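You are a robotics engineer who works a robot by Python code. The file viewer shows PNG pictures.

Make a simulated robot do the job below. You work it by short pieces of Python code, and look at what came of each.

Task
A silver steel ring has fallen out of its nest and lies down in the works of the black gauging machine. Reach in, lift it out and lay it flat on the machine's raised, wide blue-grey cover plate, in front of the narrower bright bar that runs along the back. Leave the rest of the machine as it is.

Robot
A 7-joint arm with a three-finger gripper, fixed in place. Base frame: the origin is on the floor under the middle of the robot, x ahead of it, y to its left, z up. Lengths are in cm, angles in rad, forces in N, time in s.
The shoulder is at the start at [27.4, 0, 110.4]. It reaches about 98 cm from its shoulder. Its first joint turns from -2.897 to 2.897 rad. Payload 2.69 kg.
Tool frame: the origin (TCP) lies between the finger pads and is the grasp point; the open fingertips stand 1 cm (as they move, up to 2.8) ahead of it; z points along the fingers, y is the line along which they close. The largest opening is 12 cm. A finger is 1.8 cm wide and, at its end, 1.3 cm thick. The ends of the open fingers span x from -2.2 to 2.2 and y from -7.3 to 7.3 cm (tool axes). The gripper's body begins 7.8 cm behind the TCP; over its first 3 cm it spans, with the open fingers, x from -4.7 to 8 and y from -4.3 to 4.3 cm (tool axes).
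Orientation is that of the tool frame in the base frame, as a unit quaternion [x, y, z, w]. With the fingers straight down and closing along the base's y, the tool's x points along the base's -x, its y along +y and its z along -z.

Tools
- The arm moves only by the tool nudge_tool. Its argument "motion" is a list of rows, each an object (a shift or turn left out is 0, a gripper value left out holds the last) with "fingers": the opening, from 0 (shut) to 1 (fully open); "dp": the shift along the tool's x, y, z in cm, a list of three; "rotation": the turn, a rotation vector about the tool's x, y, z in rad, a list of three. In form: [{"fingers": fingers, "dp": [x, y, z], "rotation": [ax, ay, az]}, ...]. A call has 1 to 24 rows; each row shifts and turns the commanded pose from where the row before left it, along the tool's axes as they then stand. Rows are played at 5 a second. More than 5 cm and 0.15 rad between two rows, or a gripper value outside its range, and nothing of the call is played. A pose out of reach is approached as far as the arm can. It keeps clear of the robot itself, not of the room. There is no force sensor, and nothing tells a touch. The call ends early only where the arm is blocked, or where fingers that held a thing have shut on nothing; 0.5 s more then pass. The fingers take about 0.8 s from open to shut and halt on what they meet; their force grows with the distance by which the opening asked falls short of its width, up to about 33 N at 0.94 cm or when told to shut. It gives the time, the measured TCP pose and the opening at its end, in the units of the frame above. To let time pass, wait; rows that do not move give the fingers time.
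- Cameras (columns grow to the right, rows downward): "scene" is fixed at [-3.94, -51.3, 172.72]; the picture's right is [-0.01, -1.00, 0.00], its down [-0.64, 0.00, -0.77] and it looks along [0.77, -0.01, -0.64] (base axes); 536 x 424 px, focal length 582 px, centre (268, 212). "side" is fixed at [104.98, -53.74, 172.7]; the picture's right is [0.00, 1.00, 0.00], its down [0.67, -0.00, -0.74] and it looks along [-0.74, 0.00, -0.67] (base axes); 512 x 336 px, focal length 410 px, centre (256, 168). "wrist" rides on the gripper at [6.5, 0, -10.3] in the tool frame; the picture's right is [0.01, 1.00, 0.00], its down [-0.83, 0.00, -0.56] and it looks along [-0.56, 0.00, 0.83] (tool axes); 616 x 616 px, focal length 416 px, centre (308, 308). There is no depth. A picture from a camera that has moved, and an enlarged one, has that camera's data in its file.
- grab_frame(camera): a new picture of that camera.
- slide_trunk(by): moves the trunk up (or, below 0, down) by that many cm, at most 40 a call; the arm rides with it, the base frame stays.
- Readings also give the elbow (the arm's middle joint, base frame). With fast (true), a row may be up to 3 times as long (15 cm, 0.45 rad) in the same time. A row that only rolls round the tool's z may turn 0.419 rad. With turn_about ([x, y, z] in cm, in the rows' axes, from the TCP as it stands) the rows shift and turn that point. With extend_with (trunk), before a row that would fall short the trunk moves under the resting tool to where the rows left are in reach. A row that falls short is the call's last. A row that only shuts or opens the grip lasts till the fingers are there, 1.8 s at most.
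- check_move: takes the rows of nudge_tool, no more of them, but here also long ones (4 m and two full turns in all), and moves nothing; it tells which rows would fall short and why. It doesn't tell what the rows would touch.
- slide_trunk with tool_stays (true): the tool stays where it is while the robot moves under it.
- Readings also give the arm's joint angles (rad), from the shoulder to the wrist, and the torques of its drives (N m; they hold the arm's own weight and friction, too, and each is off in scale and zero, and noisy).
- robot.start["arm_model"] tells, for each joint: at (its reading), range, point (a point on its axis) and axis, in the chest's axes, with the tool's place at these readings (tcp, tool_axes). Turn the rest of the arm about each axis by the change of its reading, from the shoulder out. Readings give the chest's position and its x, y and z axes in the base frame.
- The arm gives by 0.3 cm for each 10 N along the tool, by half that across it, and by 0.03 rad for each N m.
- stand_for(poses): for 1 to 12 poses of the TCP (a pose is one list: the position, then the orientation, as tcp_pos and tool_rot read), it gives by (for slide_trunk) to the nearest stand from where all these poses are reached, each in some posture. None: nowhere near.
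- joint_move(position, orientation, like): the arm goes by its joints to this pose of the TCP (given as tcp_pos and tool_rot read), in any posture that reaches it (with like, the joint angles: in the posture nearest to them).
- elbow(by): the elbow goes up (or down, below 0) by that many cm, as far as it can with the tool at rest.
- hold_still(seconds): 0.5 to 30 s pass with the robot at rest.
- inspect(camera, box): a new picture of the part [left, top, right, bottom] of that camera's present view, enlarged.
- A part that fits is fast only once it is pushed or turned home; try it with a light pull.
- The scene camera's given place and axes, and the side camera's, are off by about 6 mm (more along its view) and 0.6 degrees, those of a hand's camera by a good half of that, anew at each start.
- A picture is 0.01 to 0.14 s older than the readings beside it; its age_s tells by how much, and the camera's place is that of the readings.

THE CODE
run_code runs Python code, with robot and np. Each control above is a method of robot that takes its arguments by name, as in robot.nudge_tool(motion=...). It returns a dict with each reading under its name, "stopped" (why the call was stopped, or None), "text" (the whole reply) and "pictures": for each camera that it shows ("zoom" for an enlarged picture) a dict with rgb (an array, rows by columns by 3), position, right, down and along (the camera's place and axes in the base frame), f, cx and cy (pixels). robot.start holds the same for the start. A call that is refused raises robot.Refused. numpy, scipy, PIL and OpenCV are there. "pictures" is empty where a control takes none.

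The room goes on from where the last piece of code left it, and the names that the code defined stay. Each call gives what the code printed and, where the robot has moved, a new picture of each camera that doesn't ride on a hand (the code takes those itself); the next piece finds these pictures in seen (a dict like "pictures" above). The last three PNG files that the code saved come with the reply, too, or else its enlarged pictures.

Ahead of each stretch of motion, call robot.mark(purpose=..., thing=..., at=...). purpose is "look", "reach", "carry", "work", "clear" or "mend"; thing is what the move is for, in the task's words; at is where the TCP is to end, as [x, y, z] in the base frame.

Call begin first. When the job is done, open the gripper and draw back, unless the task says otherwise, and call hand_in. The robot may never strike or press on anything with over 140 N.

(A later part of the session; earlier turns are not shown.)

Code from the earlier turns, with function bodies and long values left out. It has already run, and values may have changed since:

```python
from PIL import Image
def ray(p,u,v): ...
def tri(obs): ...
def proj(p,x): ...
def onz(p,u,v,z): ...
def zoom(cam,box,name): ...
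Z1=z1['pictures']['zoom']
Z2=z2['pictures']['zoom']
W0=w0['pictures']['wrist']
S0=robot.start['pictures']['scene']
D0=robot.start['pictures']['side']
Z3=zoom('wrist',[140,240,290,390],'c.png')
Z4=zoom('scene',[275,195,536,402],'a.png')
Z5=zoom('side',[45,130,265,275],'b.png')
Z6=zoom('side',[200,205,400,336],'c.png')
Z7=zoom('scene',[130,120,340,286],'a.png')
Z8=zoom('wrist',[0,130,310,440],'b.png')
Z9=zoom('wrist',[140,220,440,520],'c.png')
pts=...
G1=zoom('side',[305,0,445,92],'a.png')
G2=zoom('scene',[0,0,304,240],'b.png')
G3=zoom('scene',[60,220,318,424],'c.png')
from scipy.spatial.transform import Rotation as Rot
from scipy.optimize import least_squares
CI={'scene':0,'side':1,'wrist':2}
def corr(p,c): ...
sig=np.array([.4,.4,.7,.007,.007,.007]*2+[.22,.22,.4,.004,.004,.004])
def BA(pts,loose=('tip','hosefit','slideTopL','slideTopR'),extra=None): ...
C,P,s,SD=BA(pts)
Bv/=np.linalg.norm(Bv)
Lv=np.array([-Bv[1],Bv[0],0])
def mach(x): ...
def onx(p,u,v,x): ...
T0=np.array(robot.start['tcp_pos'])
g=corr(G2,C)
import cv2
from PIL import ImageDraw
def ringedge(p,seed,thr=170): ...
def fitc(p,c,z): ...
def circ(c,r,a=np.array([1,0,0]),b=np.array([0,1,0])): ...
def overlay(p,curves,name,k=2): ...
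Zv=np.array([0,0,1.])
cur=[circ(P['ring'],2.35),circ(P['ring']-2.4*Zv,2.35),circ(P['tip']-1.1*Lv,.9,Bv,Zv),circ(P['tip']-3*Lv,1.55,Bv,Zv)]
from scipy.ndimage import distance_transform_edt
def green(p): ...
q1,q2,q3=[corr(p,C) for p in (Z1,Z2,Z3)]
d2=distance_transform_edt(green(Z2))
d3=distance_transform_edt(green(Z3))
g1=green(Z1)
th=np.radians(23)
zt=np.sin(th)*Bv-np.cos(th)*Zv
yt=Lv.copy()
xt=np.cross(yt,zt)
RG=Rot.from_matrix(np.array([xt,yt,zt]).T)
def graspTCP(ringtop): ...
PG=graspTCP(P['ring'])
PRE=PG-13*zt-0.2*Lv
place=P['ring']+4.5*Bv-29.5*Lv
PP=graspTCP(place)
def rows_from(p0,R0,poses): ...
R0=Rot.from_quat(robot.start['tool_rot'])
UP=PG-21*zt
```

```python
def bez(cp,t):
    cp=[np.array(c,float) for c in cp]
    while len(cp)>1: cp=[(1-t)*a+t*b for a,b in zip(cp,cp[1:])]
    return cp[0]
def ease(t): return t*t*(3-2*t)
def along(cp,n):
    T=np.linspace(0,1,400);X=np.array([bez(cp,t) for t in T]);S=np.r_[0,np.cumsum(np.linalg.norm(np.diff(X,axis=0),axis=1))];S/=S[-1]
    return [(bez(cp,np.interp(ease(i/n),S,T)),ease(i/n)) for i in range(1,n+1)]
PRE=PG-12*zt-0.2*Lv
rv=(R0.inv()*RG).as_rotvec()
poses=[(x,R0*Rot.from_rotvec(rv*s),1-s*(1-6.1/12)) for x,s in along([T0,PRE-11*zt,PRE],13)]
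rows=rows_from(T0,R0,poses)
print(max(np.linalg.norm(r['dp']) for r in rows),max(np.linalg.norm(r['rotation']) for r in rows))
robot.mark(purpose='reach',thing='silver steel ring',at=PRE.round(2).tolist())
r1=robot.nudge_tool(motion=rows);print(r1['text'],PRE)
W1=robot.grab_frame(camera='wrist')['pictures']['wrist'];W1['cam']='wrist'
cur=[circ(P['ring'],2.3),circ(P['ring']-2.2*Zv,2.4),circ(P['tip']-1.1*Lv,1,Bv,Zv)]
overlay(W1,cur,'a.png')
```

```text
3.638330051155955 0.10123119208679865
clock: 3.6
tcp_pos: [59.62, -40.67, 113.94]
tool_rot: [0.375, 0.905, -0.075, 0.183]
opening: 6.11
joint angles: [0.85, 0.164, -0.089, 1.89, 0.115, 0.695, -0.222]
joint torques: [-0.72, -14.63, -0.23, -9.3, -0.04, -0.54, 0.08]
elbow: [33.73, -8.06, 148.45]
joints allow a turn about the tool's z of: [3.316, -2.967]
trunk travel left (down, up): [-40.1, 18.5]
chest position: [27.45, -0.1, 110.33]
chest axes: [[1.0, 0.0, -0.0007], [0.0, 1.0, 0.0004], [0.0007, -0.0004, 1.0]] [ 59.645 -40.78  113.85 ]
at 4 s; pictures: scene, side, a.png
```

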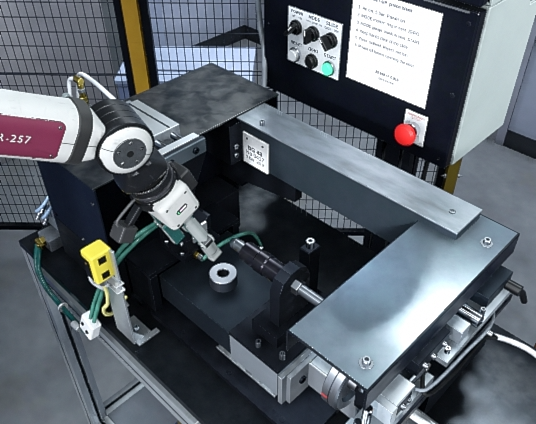

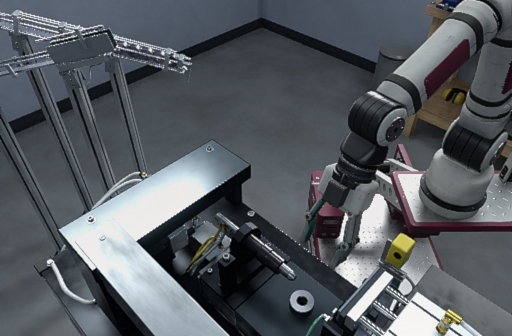

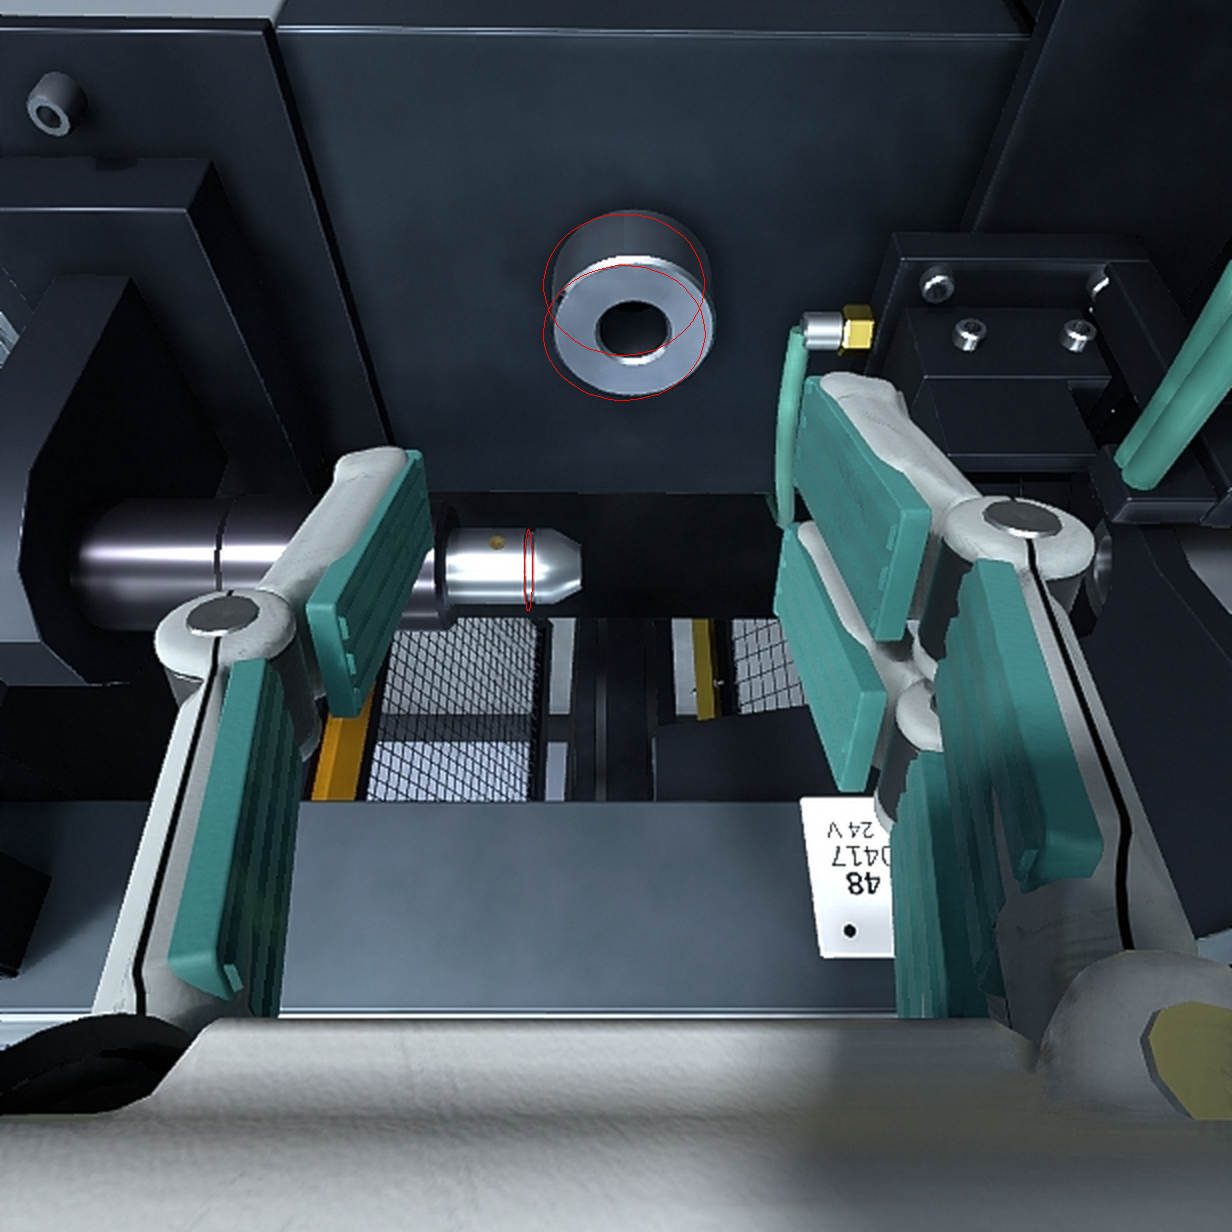

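```python
Y1=zoom('wrist',[260,60,570,370],'a.png');Y1['cam']='wrist'
Y2=zoom('scene',[150,190,276,290],'b.png');Y2['cam']='scene'
Y3=zoom('side',[265,170,417,270],'c.png');Y3['cam']='side'
for n in 'abc':
    im=Image.open(n+'.png');im.resize((im.width*2,im.height*2),Image.LANCZOS).save(n+'.png')
print({k:v for k,v in W1.items() if k!='rgb'}, r1['tool_rot'], r1['tcp_pos'])
```

```text
{'position': array([ 52.47, -33.67, 120.8 ]), 'right': array([ 0.704,  0.71 , -0.001]), 'down': array([ 0.39 , -0.386,  0.836]), 'along': array([ 0.594, -0.589, -0.548]), 'f': 415.9, 'cx': 308.0, 'cy': 308.0, 'age_s': 0.027, 'cam': 'wrist'} [0.375, 0.905, -0.075, 0.183] [59.62, -40.67, 113.94]
at 4 s; pictures: a.png, b.png, c.png
```

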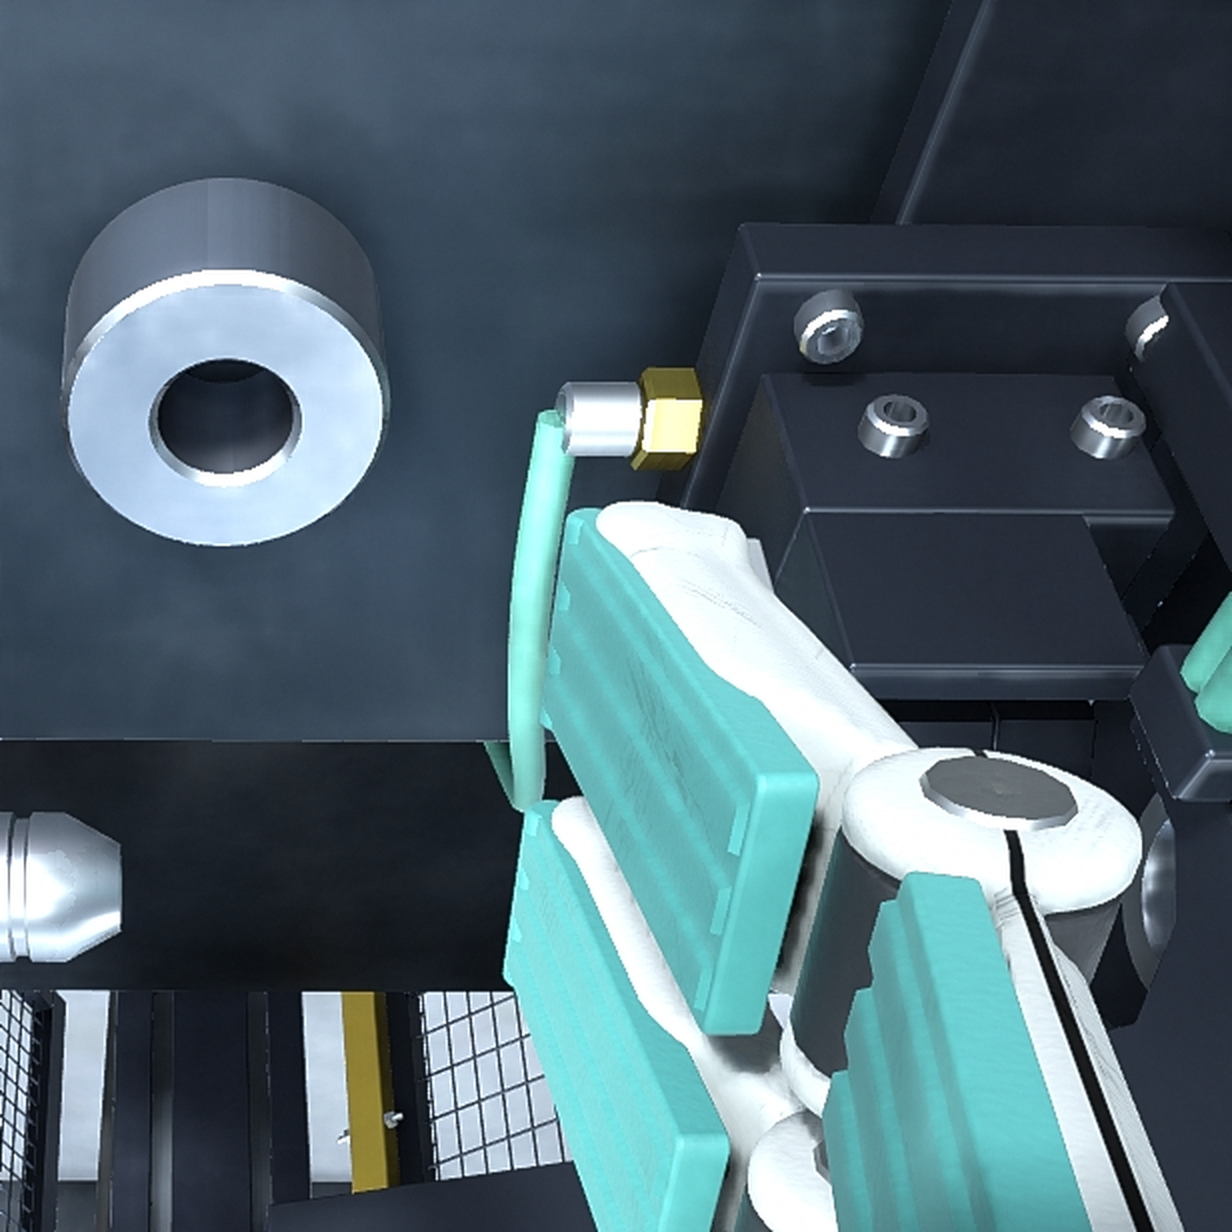

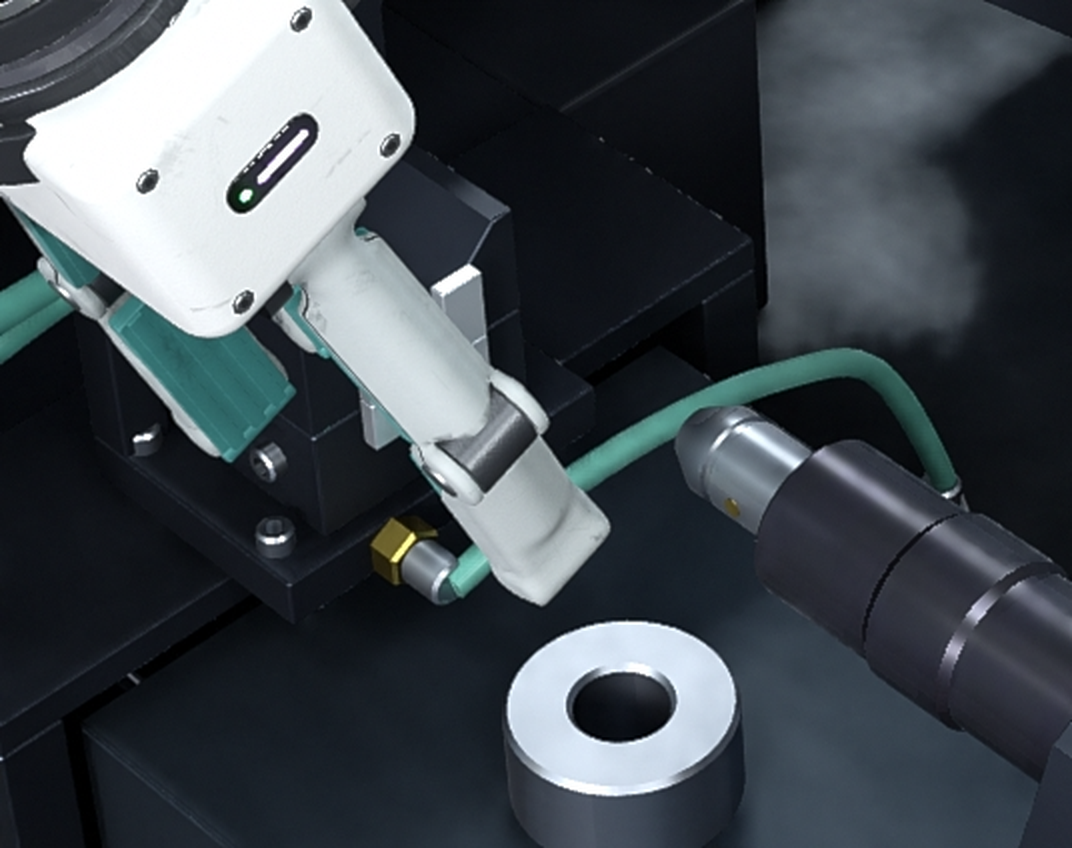

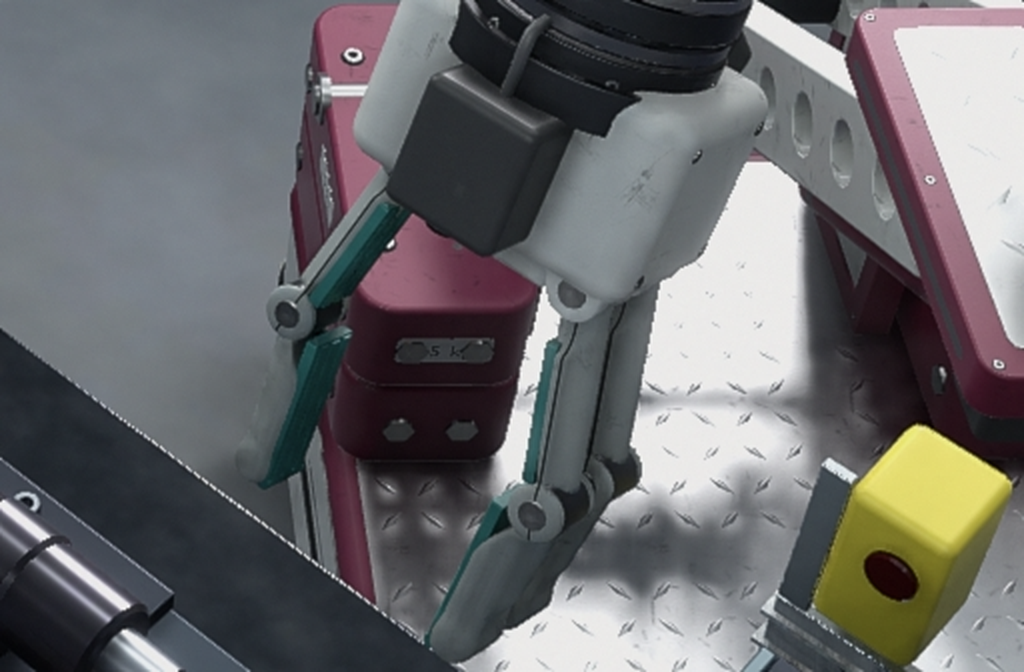

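```python
h=lambda u:u/2-.25
pts['ring'].append((Y1,h(226),h(419)))
pts['b1'].append((Y1,h(831),h(335)))
pts['b2'].append((Y1,h(898),h(410)))
pts['hosefit'].append((Y1,h(556),h(420)))
pts['tip'].append((Y1,h(121),h(886)))
pts['sc1'].append((W1,h(48),h(115)))
pts['label2'].append((W1,h(850),h(931)))
pts['footcorner'].append((W1,h(188),h(209)))
pts['blockcorner'].append((W1,h(268),h(28)))
pts['nestcorner']=[(Y1,h(757),h(277)),(Y2,h(290),h(585)),(Z3,h(1028),h(768))]
pts['jet']=[(W1,h(497),h(542)),(Y2,h(733),h(506)),(Z3,h(288),h(778))]
T1=np.array(r1['tcp_pos']);R1=Rot.from_quat(r1['tool_rot'])
# tool-fixed observations: (pic,u,v,T,R,opening idx, side(-1 single,+1 double), xsign)
tobs=[(G1,211,401,T0,R0,0,-1,-1),(G1,853,425,T0,R0,0,1,-1),(G2,483,645,T0,R0,0,-1,1),
(Y3,287,314,T1,R1,1,-1,-1),(Y3,532,516,T1,R1,1,1,-1),(Y2,438,478,T1,R1,1,-1,1),(W1,222,612,T1,R1,1,-1,1),(Y1,999,790,T1,R1,1,1,1)]
def BA2(pts,loose=('tip','hosefit','slideTopL','slideTopR','blockcorner')):
    names=list(pts);g0=np.array([1.0,2.3,1.3,-4.1,-2.4]);gs=np.array([.15,.15,.2,.2,.2])
    x0=np.concatenate([C,g0,np.zeros(12)]+[tri(pts[n])[0] for n in names])
    def cam(p,x):
        c=x[:18].copy()
        if p['cam']=='wrist': 
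            i=0 if p['position'][2]>140 else 1
            c[12:]+=x[23+6*i:29+6*i]
        return corr(p,c)
    def res(x):
        g=x[18:23];P=dict(zip(names,x[35:].reshape(-1,3)));r=list(x[:18]/sig)+list((g-g0)/gs)+list(x[23:35]/np.array([.04,.04,.04,.0015,.0015,.0015]*2));cache={}
        r.append((g[4]-g[3]-1.7)/.08)
        for n in names:
            for p,u,v in pts[n]:
                if id(p) not in cache: cache[id(p)]=cam(p,x)
                r+=list((proj(cache[id(p)],P[n])-[u,v])/(4 if n in loose else 1.0))
        for p,u,v,T,R,i,sd,xs in tobs:
            X=T+R.apply([xs*(g[0] if sd<0 else g[1]),sd*([12.03,6.11][i]/2+g[2]),g[3+i]])
            r+=list((proj(corr(p,x[:18]),X)-[h(u),h(v)])/2)
        for a,b in [('plateFL','plateFR'),('plateFR','plateBR'),('boltF','boltB'),('sunk1','sunk2'),('sc1','sc2'),('slideA','slideB'),('label1','label2')]:
            r.append((P[a][2]-P[b][2])/0.05)
        return np.array(r)
    s=least_squares(res,x0,loss='soft_l1',x_scale='jac');cov=np.linalg.inv(s.jac.T@s.jac)
    print(s.x[18:35],s.cost,s.fun[-23:-7])
    return s.x[:18],dict(zip(names,s.x[35:].reshape(-1,3))),s,dict(zip(names,np.sqrt(np.diag(cov))[35:].reshape(-1,3)))
C,P,s,SD=BA2(pts)
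print(C.reshape(3,6))
for n in P: print(n,P[n].round(2),'BLz',mach(P[n]).round(2),'sd',SD[n].round(2))
print('wrist only',tri([o for o in pts['ring'] if o[0]['cam']=='wrist']))
q=corr(Y1,C)
# finger pad tip corners, on the plane of the pad
def ontool_y(q,u,v,y):
    o,d=ray(q,u,v);o=R1.inv().apply(o-T1);d=R1.inv().apply(d);return o+d*(y-o[1])/d[1]
def ontool_x(q,u,v,x):
    o,d=ray(q,u,v);o=R1.inv().apply(o-T1);d=R1.inv().apply(d);return o+d*(x-o[0])/d[0]
print(ontool_x(q,h(568),h(513),2.2),ontool_x(q,h(504),h(975),-2.2),ontool_x(q,h(735),h(520),2.2),ontool_x(corr(W1,C),h(424),h(452),.9))
print(ontool_y(corr(Y2,C),h(232),h(462),3.05),ontool_y(corr(Y2,C),h(295),h(390),3.05))
cur=[circ(P['ring'],2.3),circ(P['ring']-2.2*Zv,2.38),circ(P['ring']-.1*Zv,2.38),circ(P['tip']-1.1*Lv,1,Bv,Zv)]
overlay(Y1,cur,'a.png')
```

```text
[ 1.046  2.299  1.34  -4.111 -2.393 -0.003  0.015  0.013 -0.     0.
 -0.    -0.001  0.    -0.014  0.    -0.     0.   ] 18.84958068966821 [ 0.09   0.258  0.046  0.013  0.748 -0.018  0.268  0.038  0.509 -0.266
 -0.112 -0.322  0.168 -0.117  0.011 -0.064]
[[ 0.115  0.827 -0.953 -0.003  0.001  0.008]
 [ 0.488  0.028 -0.518 -0.004 -0.001  0.002]
 [ 0.109  0.24   0.058 -0.001  0.005 -0.001]]
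ring [ 64.2  -44.32 100.83] BLz [  0.     0.   100.83] sd [0.08 0.08 0.17]
plateFL [ 40.64 -54.28 114.95] BLz [ -9.57 -23.73 114.95] sd [0.1  0.11 0.17]
plateFR [ 31.97 -62.88 114.96] BLz [ -9.6  -35.94 114.96] sd [0.12 0.12 0.17]
plateBR [ 57.91 -88.91 114.95] BLz [ 27.15 -35.92 114.95] sd [0.16 0.18 0.17]
boltF [ 35.56 -63.19 115.67] BLz [ -6.84 -33.61 115.67] sd [0.12 0.12 0.17]
boltB [ 55.84 -83.44 115.69] BLz [ 21.82 -33.53 115.69] sd [0.15 0.17 0.17]
barbolt [ 61.13 -79.55 116.65] BLz [ 22.79 -27.04 116.65] sd [0.14 0.16 0.17]
barcorner [ 56.41 -79.11 116.18] BLz [ 19.15 -30.08 116.18] sd [0.14 0.15 0.17]
barcorner2 [ 61.59 -84.23 116.36] BLz [ 26.43 -30.02 116.36] sd [0.15 0.16 0.18]
post [ 60.99 -58.58 110.96] BLz [  7.83 -12.34 110.96] sd [0.1  0.1  0.17]
tip [ 64.04 -46.06 108.4 ] BLz [  1.12  -1.35 108.4 ] sd [0.12 0.11 0.19]
hosefit [ 67.37 -40.74 101.15] BLz [ -0.3    4.77 101.15] sd [0.14 0.11 0.22]
fork screw [ 69.79 -40.37 104.27] BLz [  1.15   6.74 104.27] sd [0.17 0.08 0.22]
b1 [ 67.97 -37.09 102.21] BLz [ -2.46   7.77 102.21] sd [0.16 0.08 0.24]
b2 [ 69.02 -36.87 103.02] BLz [ -1.88   8.67 103.02] sd [0.17 0.08 0.24]
slideA [ 71.39 -36.83 118.71] BLz [ -0.23  10.37 118.71] sd [0.23 0.08 0.2 ]
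slideB [ 74.98 -40.37 118.71] BLz [  4.8   10.42 118.71] sd [0.25 0.09 0.2 ]
label1 [ 86.8  -48.38 113.35] BLz [ 18.83  13.15 113.35] sd [0.22 0.13 0.18]
label2 [ 83.87 -51.29 113.35] BLz [ 18.82   9.02 113.35] sd [0.19 0.12 0.18]
c1 [ 87.37 -46.37 111.17] BLz [ 17.8   14.97 111.17] sd [0.38 0.13 0.29]
c2 [ 86.93 -46.31 109.44] BLz [ 17.45  14.69 109.44] sd [0.38 0.13 0.3 ]
slideTopL [ 71.31 -32.87 120.13] BLz [ -3.09  13.12 120.13] sd [0.22 0.15 0.23]
slideTopR [ 78.33 -39.8  120.09] BLz [  6.76  13.2  120.09] sd [0.23 0.19 0.29]
blockcorner [ 53.22 -45.66  98.71] BLz [-6.8  -8.73 98.71] sd [0.17 0.21 0.43]
sc1 [ 50.38 -50.28 100.25] BLz [ -5.53 -14.   100.25] sd [0.09 0.09 0.18]
sc2 [ 48.06 -53.89 100.25] BLz [ -4.61 -18.19 100.25] sd [0.1  0.1  0.18]
sunk1 [ 51.1  -45.34  91.1 ] BLz [ -8.52 -10.01  91.1 ] sd [0.14 0.11 0.29]
sunk2 [ 59.63 -36.95  91.1 ] BLz [-8.45  1.96 91.1 ] sd [0.17 0.11 0.29]
blueScrew [ 67.5  -23.85 113.63] BLz [-12.18  16.78 113.63] sd [0.62 0.2  0.58]
blueCorner [ 66.85 -24.91 117.02] BLz [-11.88  15.57 117.02] sd [0.66 0.19 0.58]
yel1 [ 57.48 -27.01 110.88] BLz [-17.     7.45 110.88] sd [0.27 0.1  0.35]
yel2 [ 57.41 -27.04 107.91] BLz [-17.03   7.38 107.91] sd [0.25 0.1  0.35]
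tabcorner [ 63.51 -31.78 100.57] BLz [ -9.38   8.36 100.57] sd [0.39 0.11 0.53]
footcorner [ 53.6  -49.37 101.38] BLz [ -3.9  -11.07 101.38] sd [0.09 0.09 0.18]
footcorner2 [ 49.81 -53.18 101.35] BLz [ -3.88 -16.45 101.35] sd [0.12 0.11 0.24]
nestcorner [ 66.91 -37.46 101.69] BLz [ -2.94   6.76 101.69] sd [0.14 0.08 0.23]
jet [ 62.   -46.9  108.43] BLz [  0.28  -3.39 108.43] sd [0.09 0.08 0.16]
wrist only (array([ 64.82, -45.15,  99.17]), [0.06, 0.06])
[2.2   3.039 2.48 ] [-2.2    3.058  2.577] [2.2   4.31  2.341] [ 0.9   -3.059  2.574]
[2.19 3.05 2.73] [0.441 3.05  2.656]
at 4 s; pictures: a.png
```

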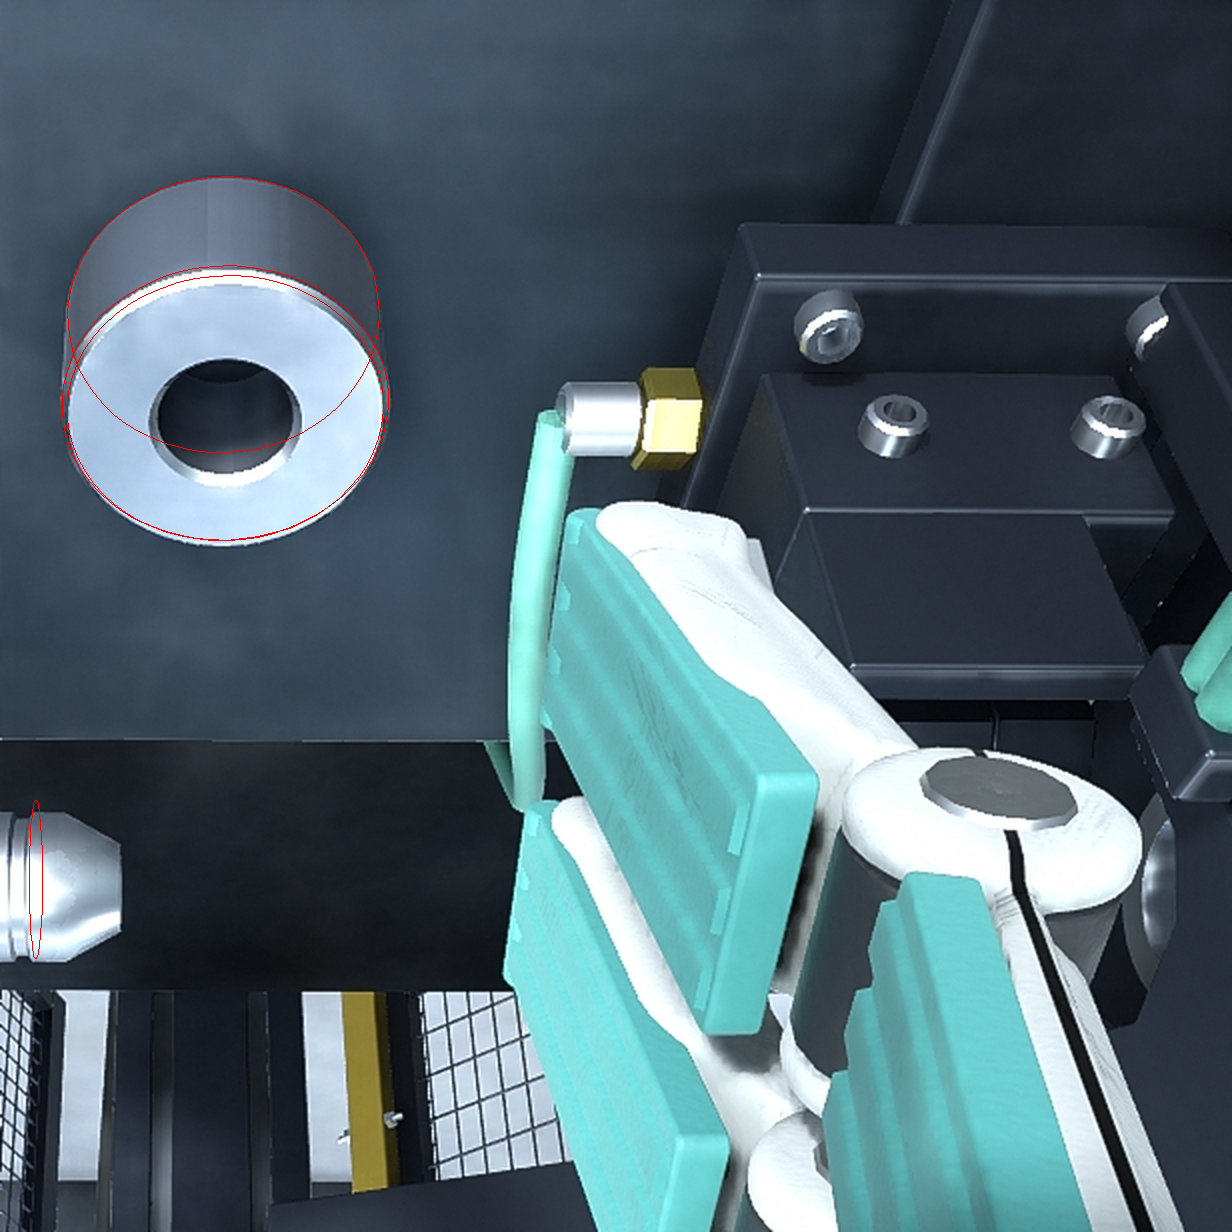

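```python
PG=graspTCP(P['ring']+0.04*Bv)
end=PG-0.22*Lv
poses=[(x,RG,None) for x,s in along([T1,end-8*zt,end-4*zt,end],9)]
robot.mark(purpose='reach',thing='silver steel ring',at=PG.round(2).tolist())
r2=robot.nudge_tool(motion=rows_from(T1,RG,poses));print(r2['text'],end)
W2=robot.grab_frame(camera='wrist')['pictures']['wrist'];W2['cam']='wrist'
overlay(W2,cur,'a.png')
Y4=zoom('scene',[160,205,296,313],'b.png');Y4['cam']='scene'
Y5=zoom('side',[240,250,371,336],'c.png');Y5['cam']='side'
```

```text
clock: 6.4
tcp_pos: [63.38, -43.96, 102.4]
tool_rot: [0.375, 0.905, -0.075, 0.183]
opening: 6.11
joint angles: [0.859, 0.415, -0.061, 1.895, 0.173, 0.44, -0.264]
joint torques: [-0.02, -18.09, 0.01, -8.21, 0.06, -0.5, 0.01]
elbow: [40.01, -15.01, 145.08]
joints allow a turn about the tool's z of: [4.014, -3.84]
trunk travel left (down, up): [-40.1, 18.5]
chest position: [27.46, -0.12, 110.33]
chest axes: [[1.0, 0.0, -0.0008], [0.0, 1.0, 0.0005], [0.0008, -0.0005, 1.0]] [ 63.456 -43.877 102.399]
at 6 s; pictures: scene, side, a.png, b.png, c.png
```

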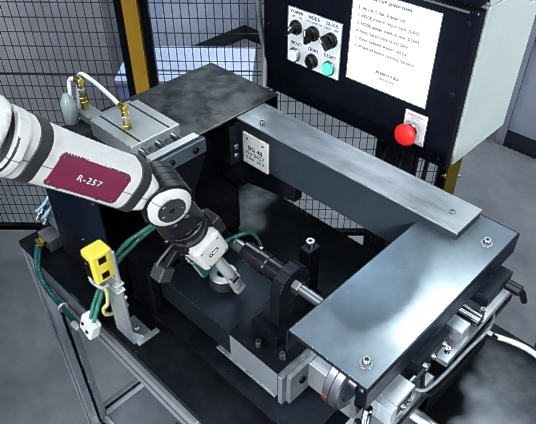

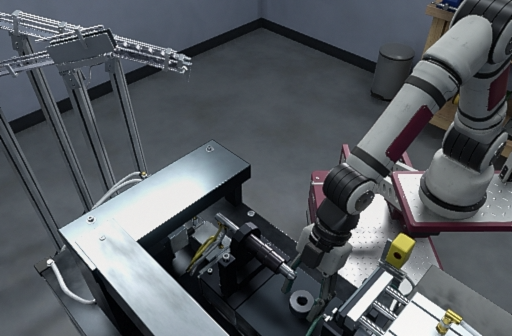

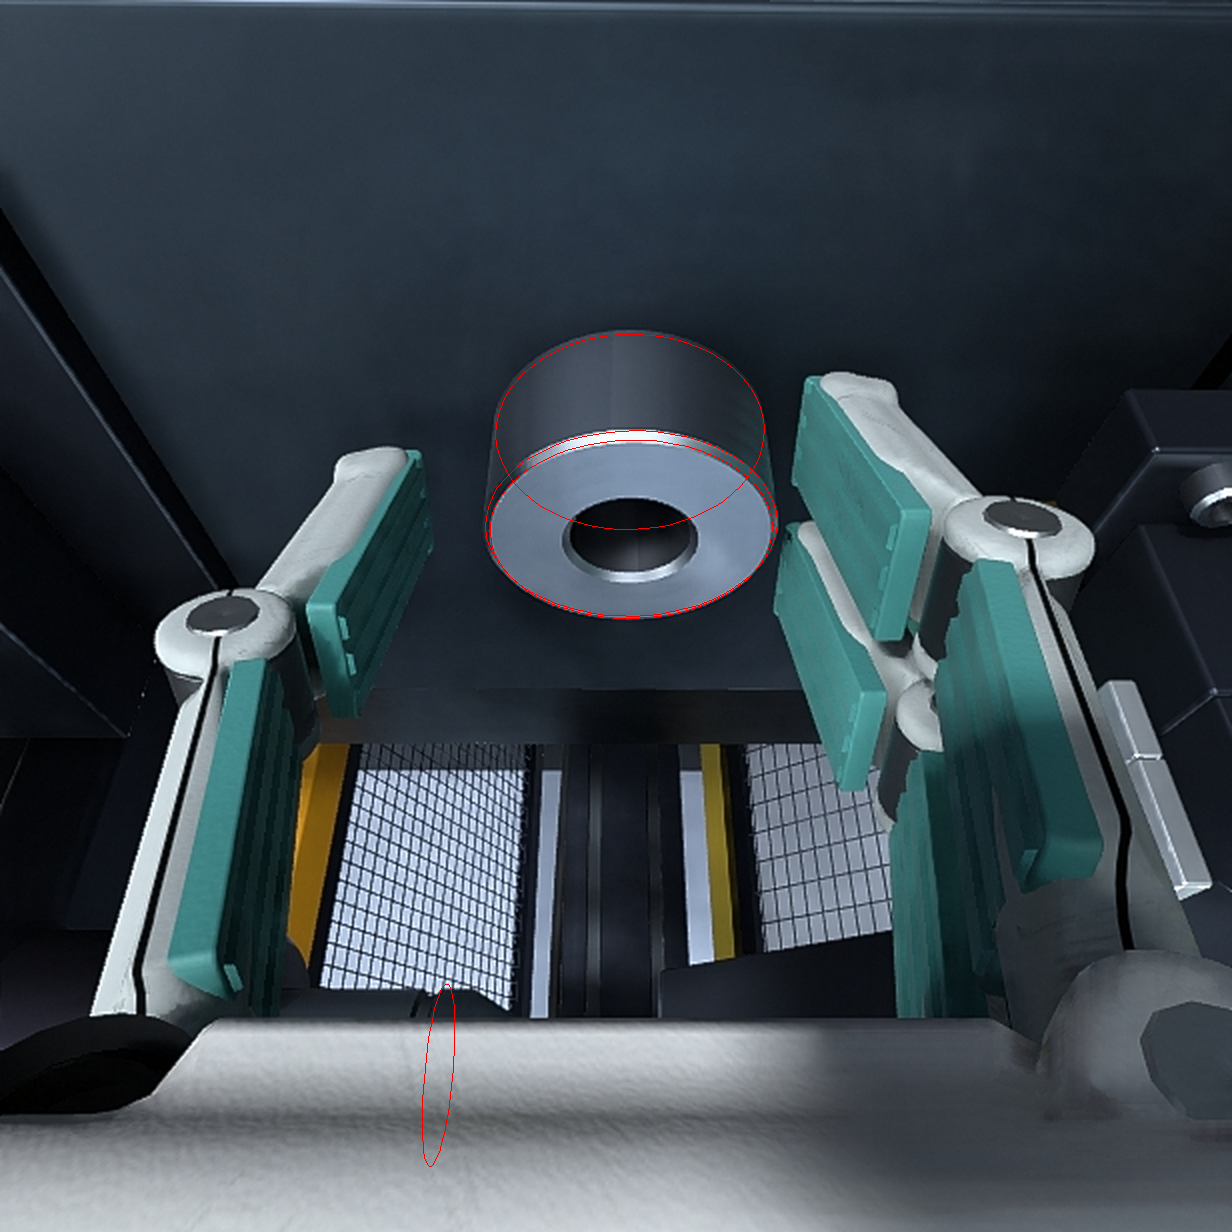

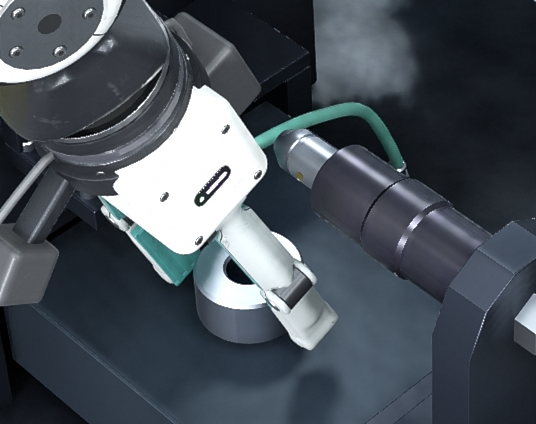

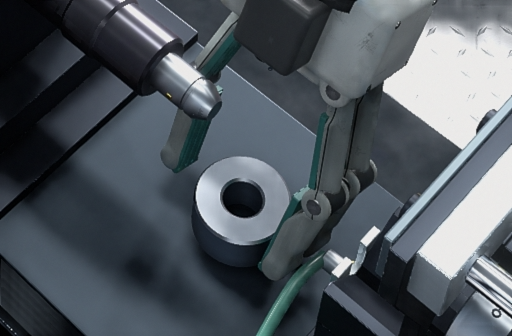

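```python
robot.mark(purpose='reach',thing='silver steel ring',at=PG.round(2).tolist())
r3=robot.nudge_tool(motion=[{'dp':[0,0.3,0.05],'fingers':0.43},{'fingers':0.0}]);print(r3['text'])
W3=robot.grab_frame(camera='wrist')['pictures']['wrist'];W3['cam']='wrist'
overlay(W3,cur,'a.png')
Y5=zoom('side',[240,250,371,336],'c.png');Y5['cam']='side'
```

```text
clock: 7.2
tcp_pos: [63.59, -43.91, 102.38]
tool_rot: [0.375, 0.906, -0.075, 0.182]
opening: 4.8
joint angles: [0.848, 0.415, -0.065, 1.894, 0.169, 0.443, -0.255]
joint torques: [-0.34, -17.18, -0.66, -7.8, -0.1, -0.61, 0.03]
elbow: [39.72, -14.53, 144.85]
joints allow a turn about the tool's z of: [4.014, -3.84]
trunk travel left (down, up): [-40.1, 18.5]
chest position: [27.46, -0.11, 110.33]
chest axes: [[1.0, 0.0, -0.0008], [0.0, 1.0, 0.0004], [0.0008, -0.0004, 1.0]]
at 7 s; pictures: scene, side, a.png, c.png
```

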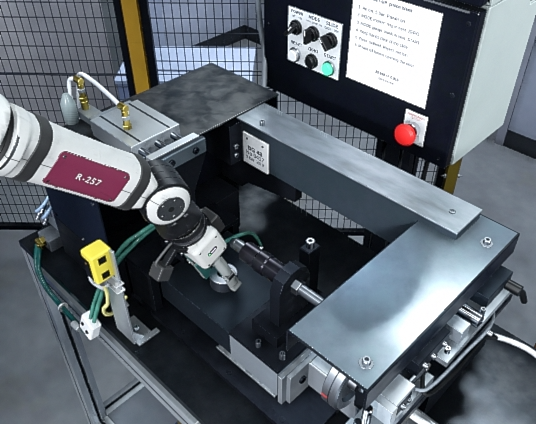

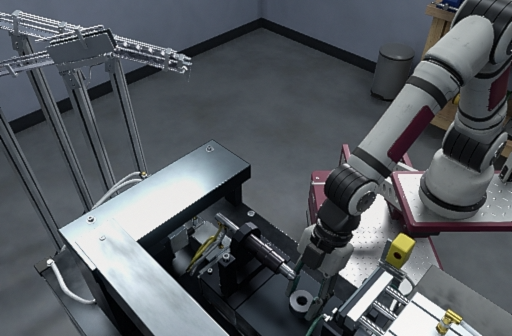

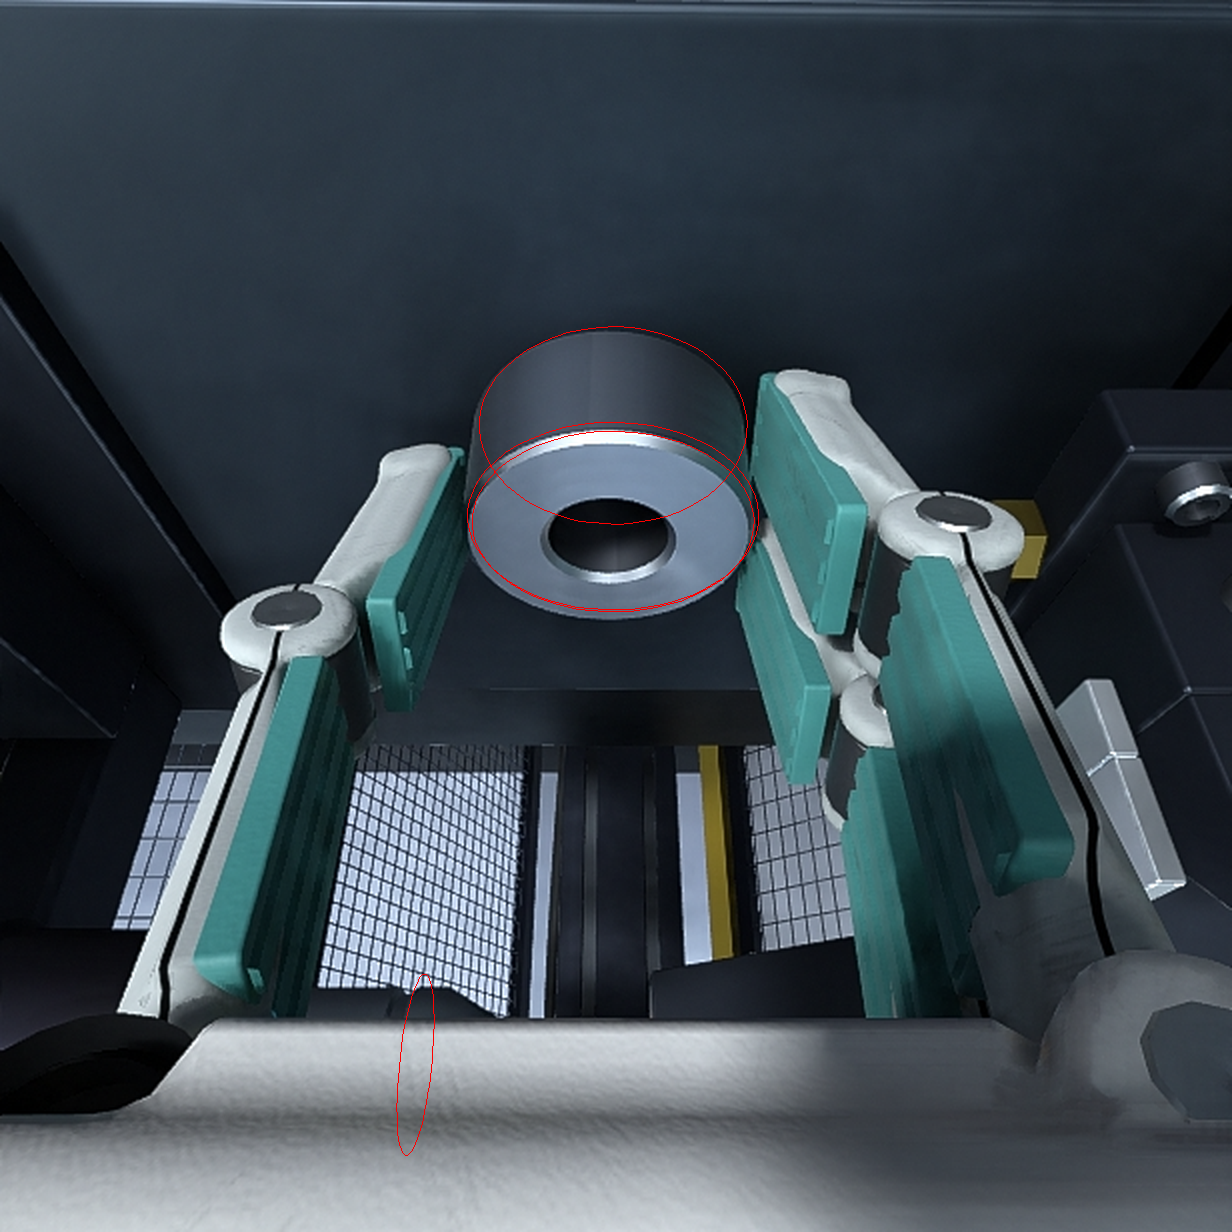

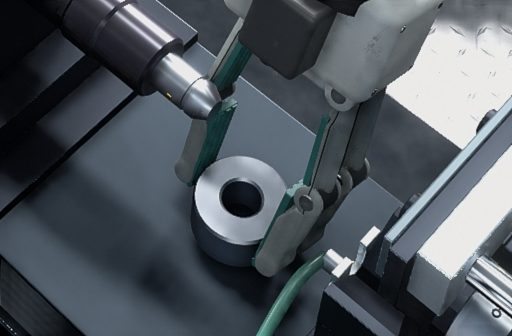

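```python
T3=np.array(r3['tcp_pos']);M=np.array([Bv,Lv,Zv])
rise=P['plateFL'][2]-(P['ring'][2]-2.2);print(rise)
cp=np.array([(0,0,0),(-6,0,10),(-11,3,24),(0,-12,25),(4.8,-29.8,26),(4.8,-29.8,rise+2.0)])
path=along(list(cp),22)
rp=np.array([[2.4*np.cos(a),2.4*np.sin(a),z] for a in np.linspace(0,6.28,24) for z in (98.63,100.83)]+[[b,-3.7,z] for b,z in((1.1,100.2),(-.6,99.4))])
def boxd(X,lo,hi): return np.linalg.norm(np.maximum(0,np.maximum(np.array(lo)-X,X-np.array(hi))),axis=1).min()
for d,s_ in path:
    X=rp+d
    print(d.round(1),'tip %.1f spindle %.1f holder %.1f plate %.1f'%(boxd(X,[.1,-4.5,107.4],[2.1,-1.3,109.4]),boxd(X,[-.5,-13,106.8],[2.7,-4.5,110]),boxd(X,[-2.5,-16,98],[4.7,-11,112.5]),boxd(X,[-9.6,-36,110],[27,-23.7,114.95])))
rows=rows_from(T3,RG,[(T3+d@M,RG,None) for d,s_ in path])
print(max(np.linalg.norm(r['dp']) for r in rows),robot.check_move(motion=rows)['text'])
```

```text
16.320407854531894
[-0.2  0.   0.3] tip 6.3 spindle 6.1 holder 7.3 plate 22.2
[-0.6  0.   1. ] tip 5.5 spindle 5.4 holder 7.3 plate 21.8
[-1.3  0.   2.3] tip 4.3 spindle 4.3 holder 7.3 plate 21.4
[-2.2  0.1  4. ] tip 2.6 spindle 2.8 holder 7.4 plate 20.9
[-3.1  0.1  6. ] tip 1.3 spindle 1.9 holder 7.4 plate 20.5
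[-4.1  0.   8.5] tip 2.0 spindle 2.6 holder 7.3 plate 20.1
[-4.9 -0.3 11.3] tip 2.8 spindle 3.7 holder 7.1 plate 19.7
[-5.4 -1.2 14.3] tip 4.7 spindle 4.6 holder 6.6 plate 18.8
[-5.3 -2.9 17.2] tip 7.1 spindle 6.4 holder 6.8 plate 17.2
[-4.6 -5.3 19.6] tip 9.2 spindle 8.4 holder 6.9 plate 15.3
[-3.6 -8.1 21.4] tip 11.0 spindle 10.0 holder 7.5 plate 13.2
[ -2.3 -11.2  22.5] tip 12.7 spindle 11.2 holder 8.7 plate 11.2
[ -1.  -14.3  23.2] tip 14.6 spindle 11.9 holder 9.4 plate 9.6
[  0.2 -17.4  23.6] tip 16.6 spindle 12.4 holder 9.7 plate 8.2
[  1.4 -20.3  23.6] tip 18.6 spindle 13.2 holder 9.9 plate 7.3
[  2.5 -23.1  23.3] tip 20.5 spindle 14.2 holder 10.5 plate 7.0
[  3.4 -25.5  22.7] tip 22.1 spindle 15.2 holder 11.4 plate 6.4
[  4.1 -27.5  21.9] tip 23.5 spindle 16.1 holder 12.1 plate 5.5
[  4.5 -28.9  20.7] tip 24.3 spindle 16.5 holder 12.5 plate 4.4
[  4.7 -29.6  19.5] tip 24.5 spindle 16.5 holder 12.6 plate 3.2
[  4.8 -29.8  18.6] tip 24.3 spindle 16.2 holder 12.3 plate 2.3
[  4.8 -29.8  18.3] tip 24.3 spindle 16.1 holder 12.2 plate 2.0
3.520109373519947 every row is in reach
at 7 s; pictures: scene, side
```

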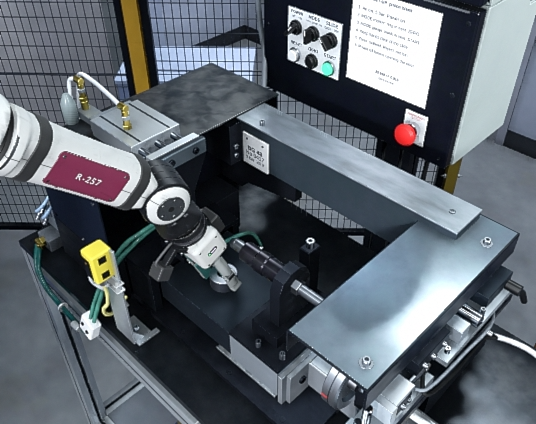

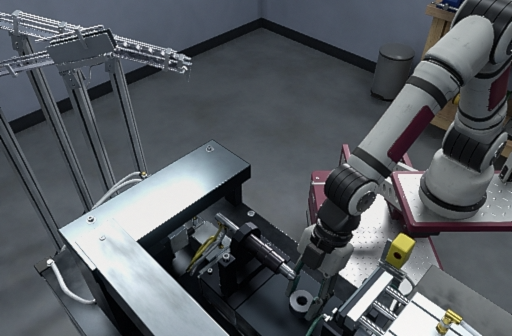

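```python
cp=np.array([(0,0,0),(-8,0,9),(-10,3,24),(0,-12,25),(4.8,-29.8,25),(4.8,-29.8,rise+1.5)])
path=along(list(cp),22)
print(min(boxd(rp+d,[.1,-4.5,107.4],[2.1,-1.3,109.4]) for d,_ in along(list(cp),200)))
rows=rows_from(T3,RG,[(T3+d@M,RG,None) for d,s_ in path])
PP=T3+np.array([4.8,-29.8,rise])@M
robot.mark(purpose='carry',thing='silver steel ring',at=PP.round(2).tolist())
r4=robot.nudge_tool(motion=rows);print(r4['text'],PP)
W4=robot.grab_frame(camera='wrist')['pictures']['wrist'];W4['cam']='wrist'
T4=np.array(r4['tcp_pos']);rc=P['ring']+0.06*Bv+T4-T3
cur4=[circ(rc,2.3),circ(rc-2.2*Zv,2.38),[P['plateFL'],P['plateFR'],P['plateBR'],P['plateBR']+P['plateFL']-P['plateFR'],P['plateFL']],circ(P['boltB'],.45),circ(P['barbolt'],.45),circ(P['boltF'],.45)]
overlay(W4,cur4,'a.png')
Y6=zoom('scene',[310,225,480,360],'b.png');Y6['cam']='scene';overlay(Y6,cur4,'b.png')
Y7=zoom('side',[105,125,257,225],'c.png');Y7['cam']='side';overlay(Y7,cur4,'c.png')
```

```text
1.9089368508224633
clock: 12.0
tcp_pos: [46.05, -68.36, 120.18]
tool_rot: [0.376, 0.906, -0.075, 0.182]
opening: 4.8
joint angles: [1.314, 0.702, -0.145, 0.866, 0.339, 1.264, -0.675]
joint torques: [-0.69, -26.23, -0.73, -10.79, 0.39, -0.59, 0.09]
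elbow: [34.11, -27.55, 137.97]
joints allow a turn about the tool's z of: [3.84, -2.618]
trunk travel left (down, up): [-40.1, 18.5]
chest position: [27.42, -0.15, 110.27]
chest axes: [[1.0, -0.0001, -0.0007], [0.0001, 1.0, 0.0011], [0.0007, -0.0011, 1.0]] [ 45.862 -68.34  118.7  ]
at 12 s; pictures: scene, side, a.png, b.png, c.png
```

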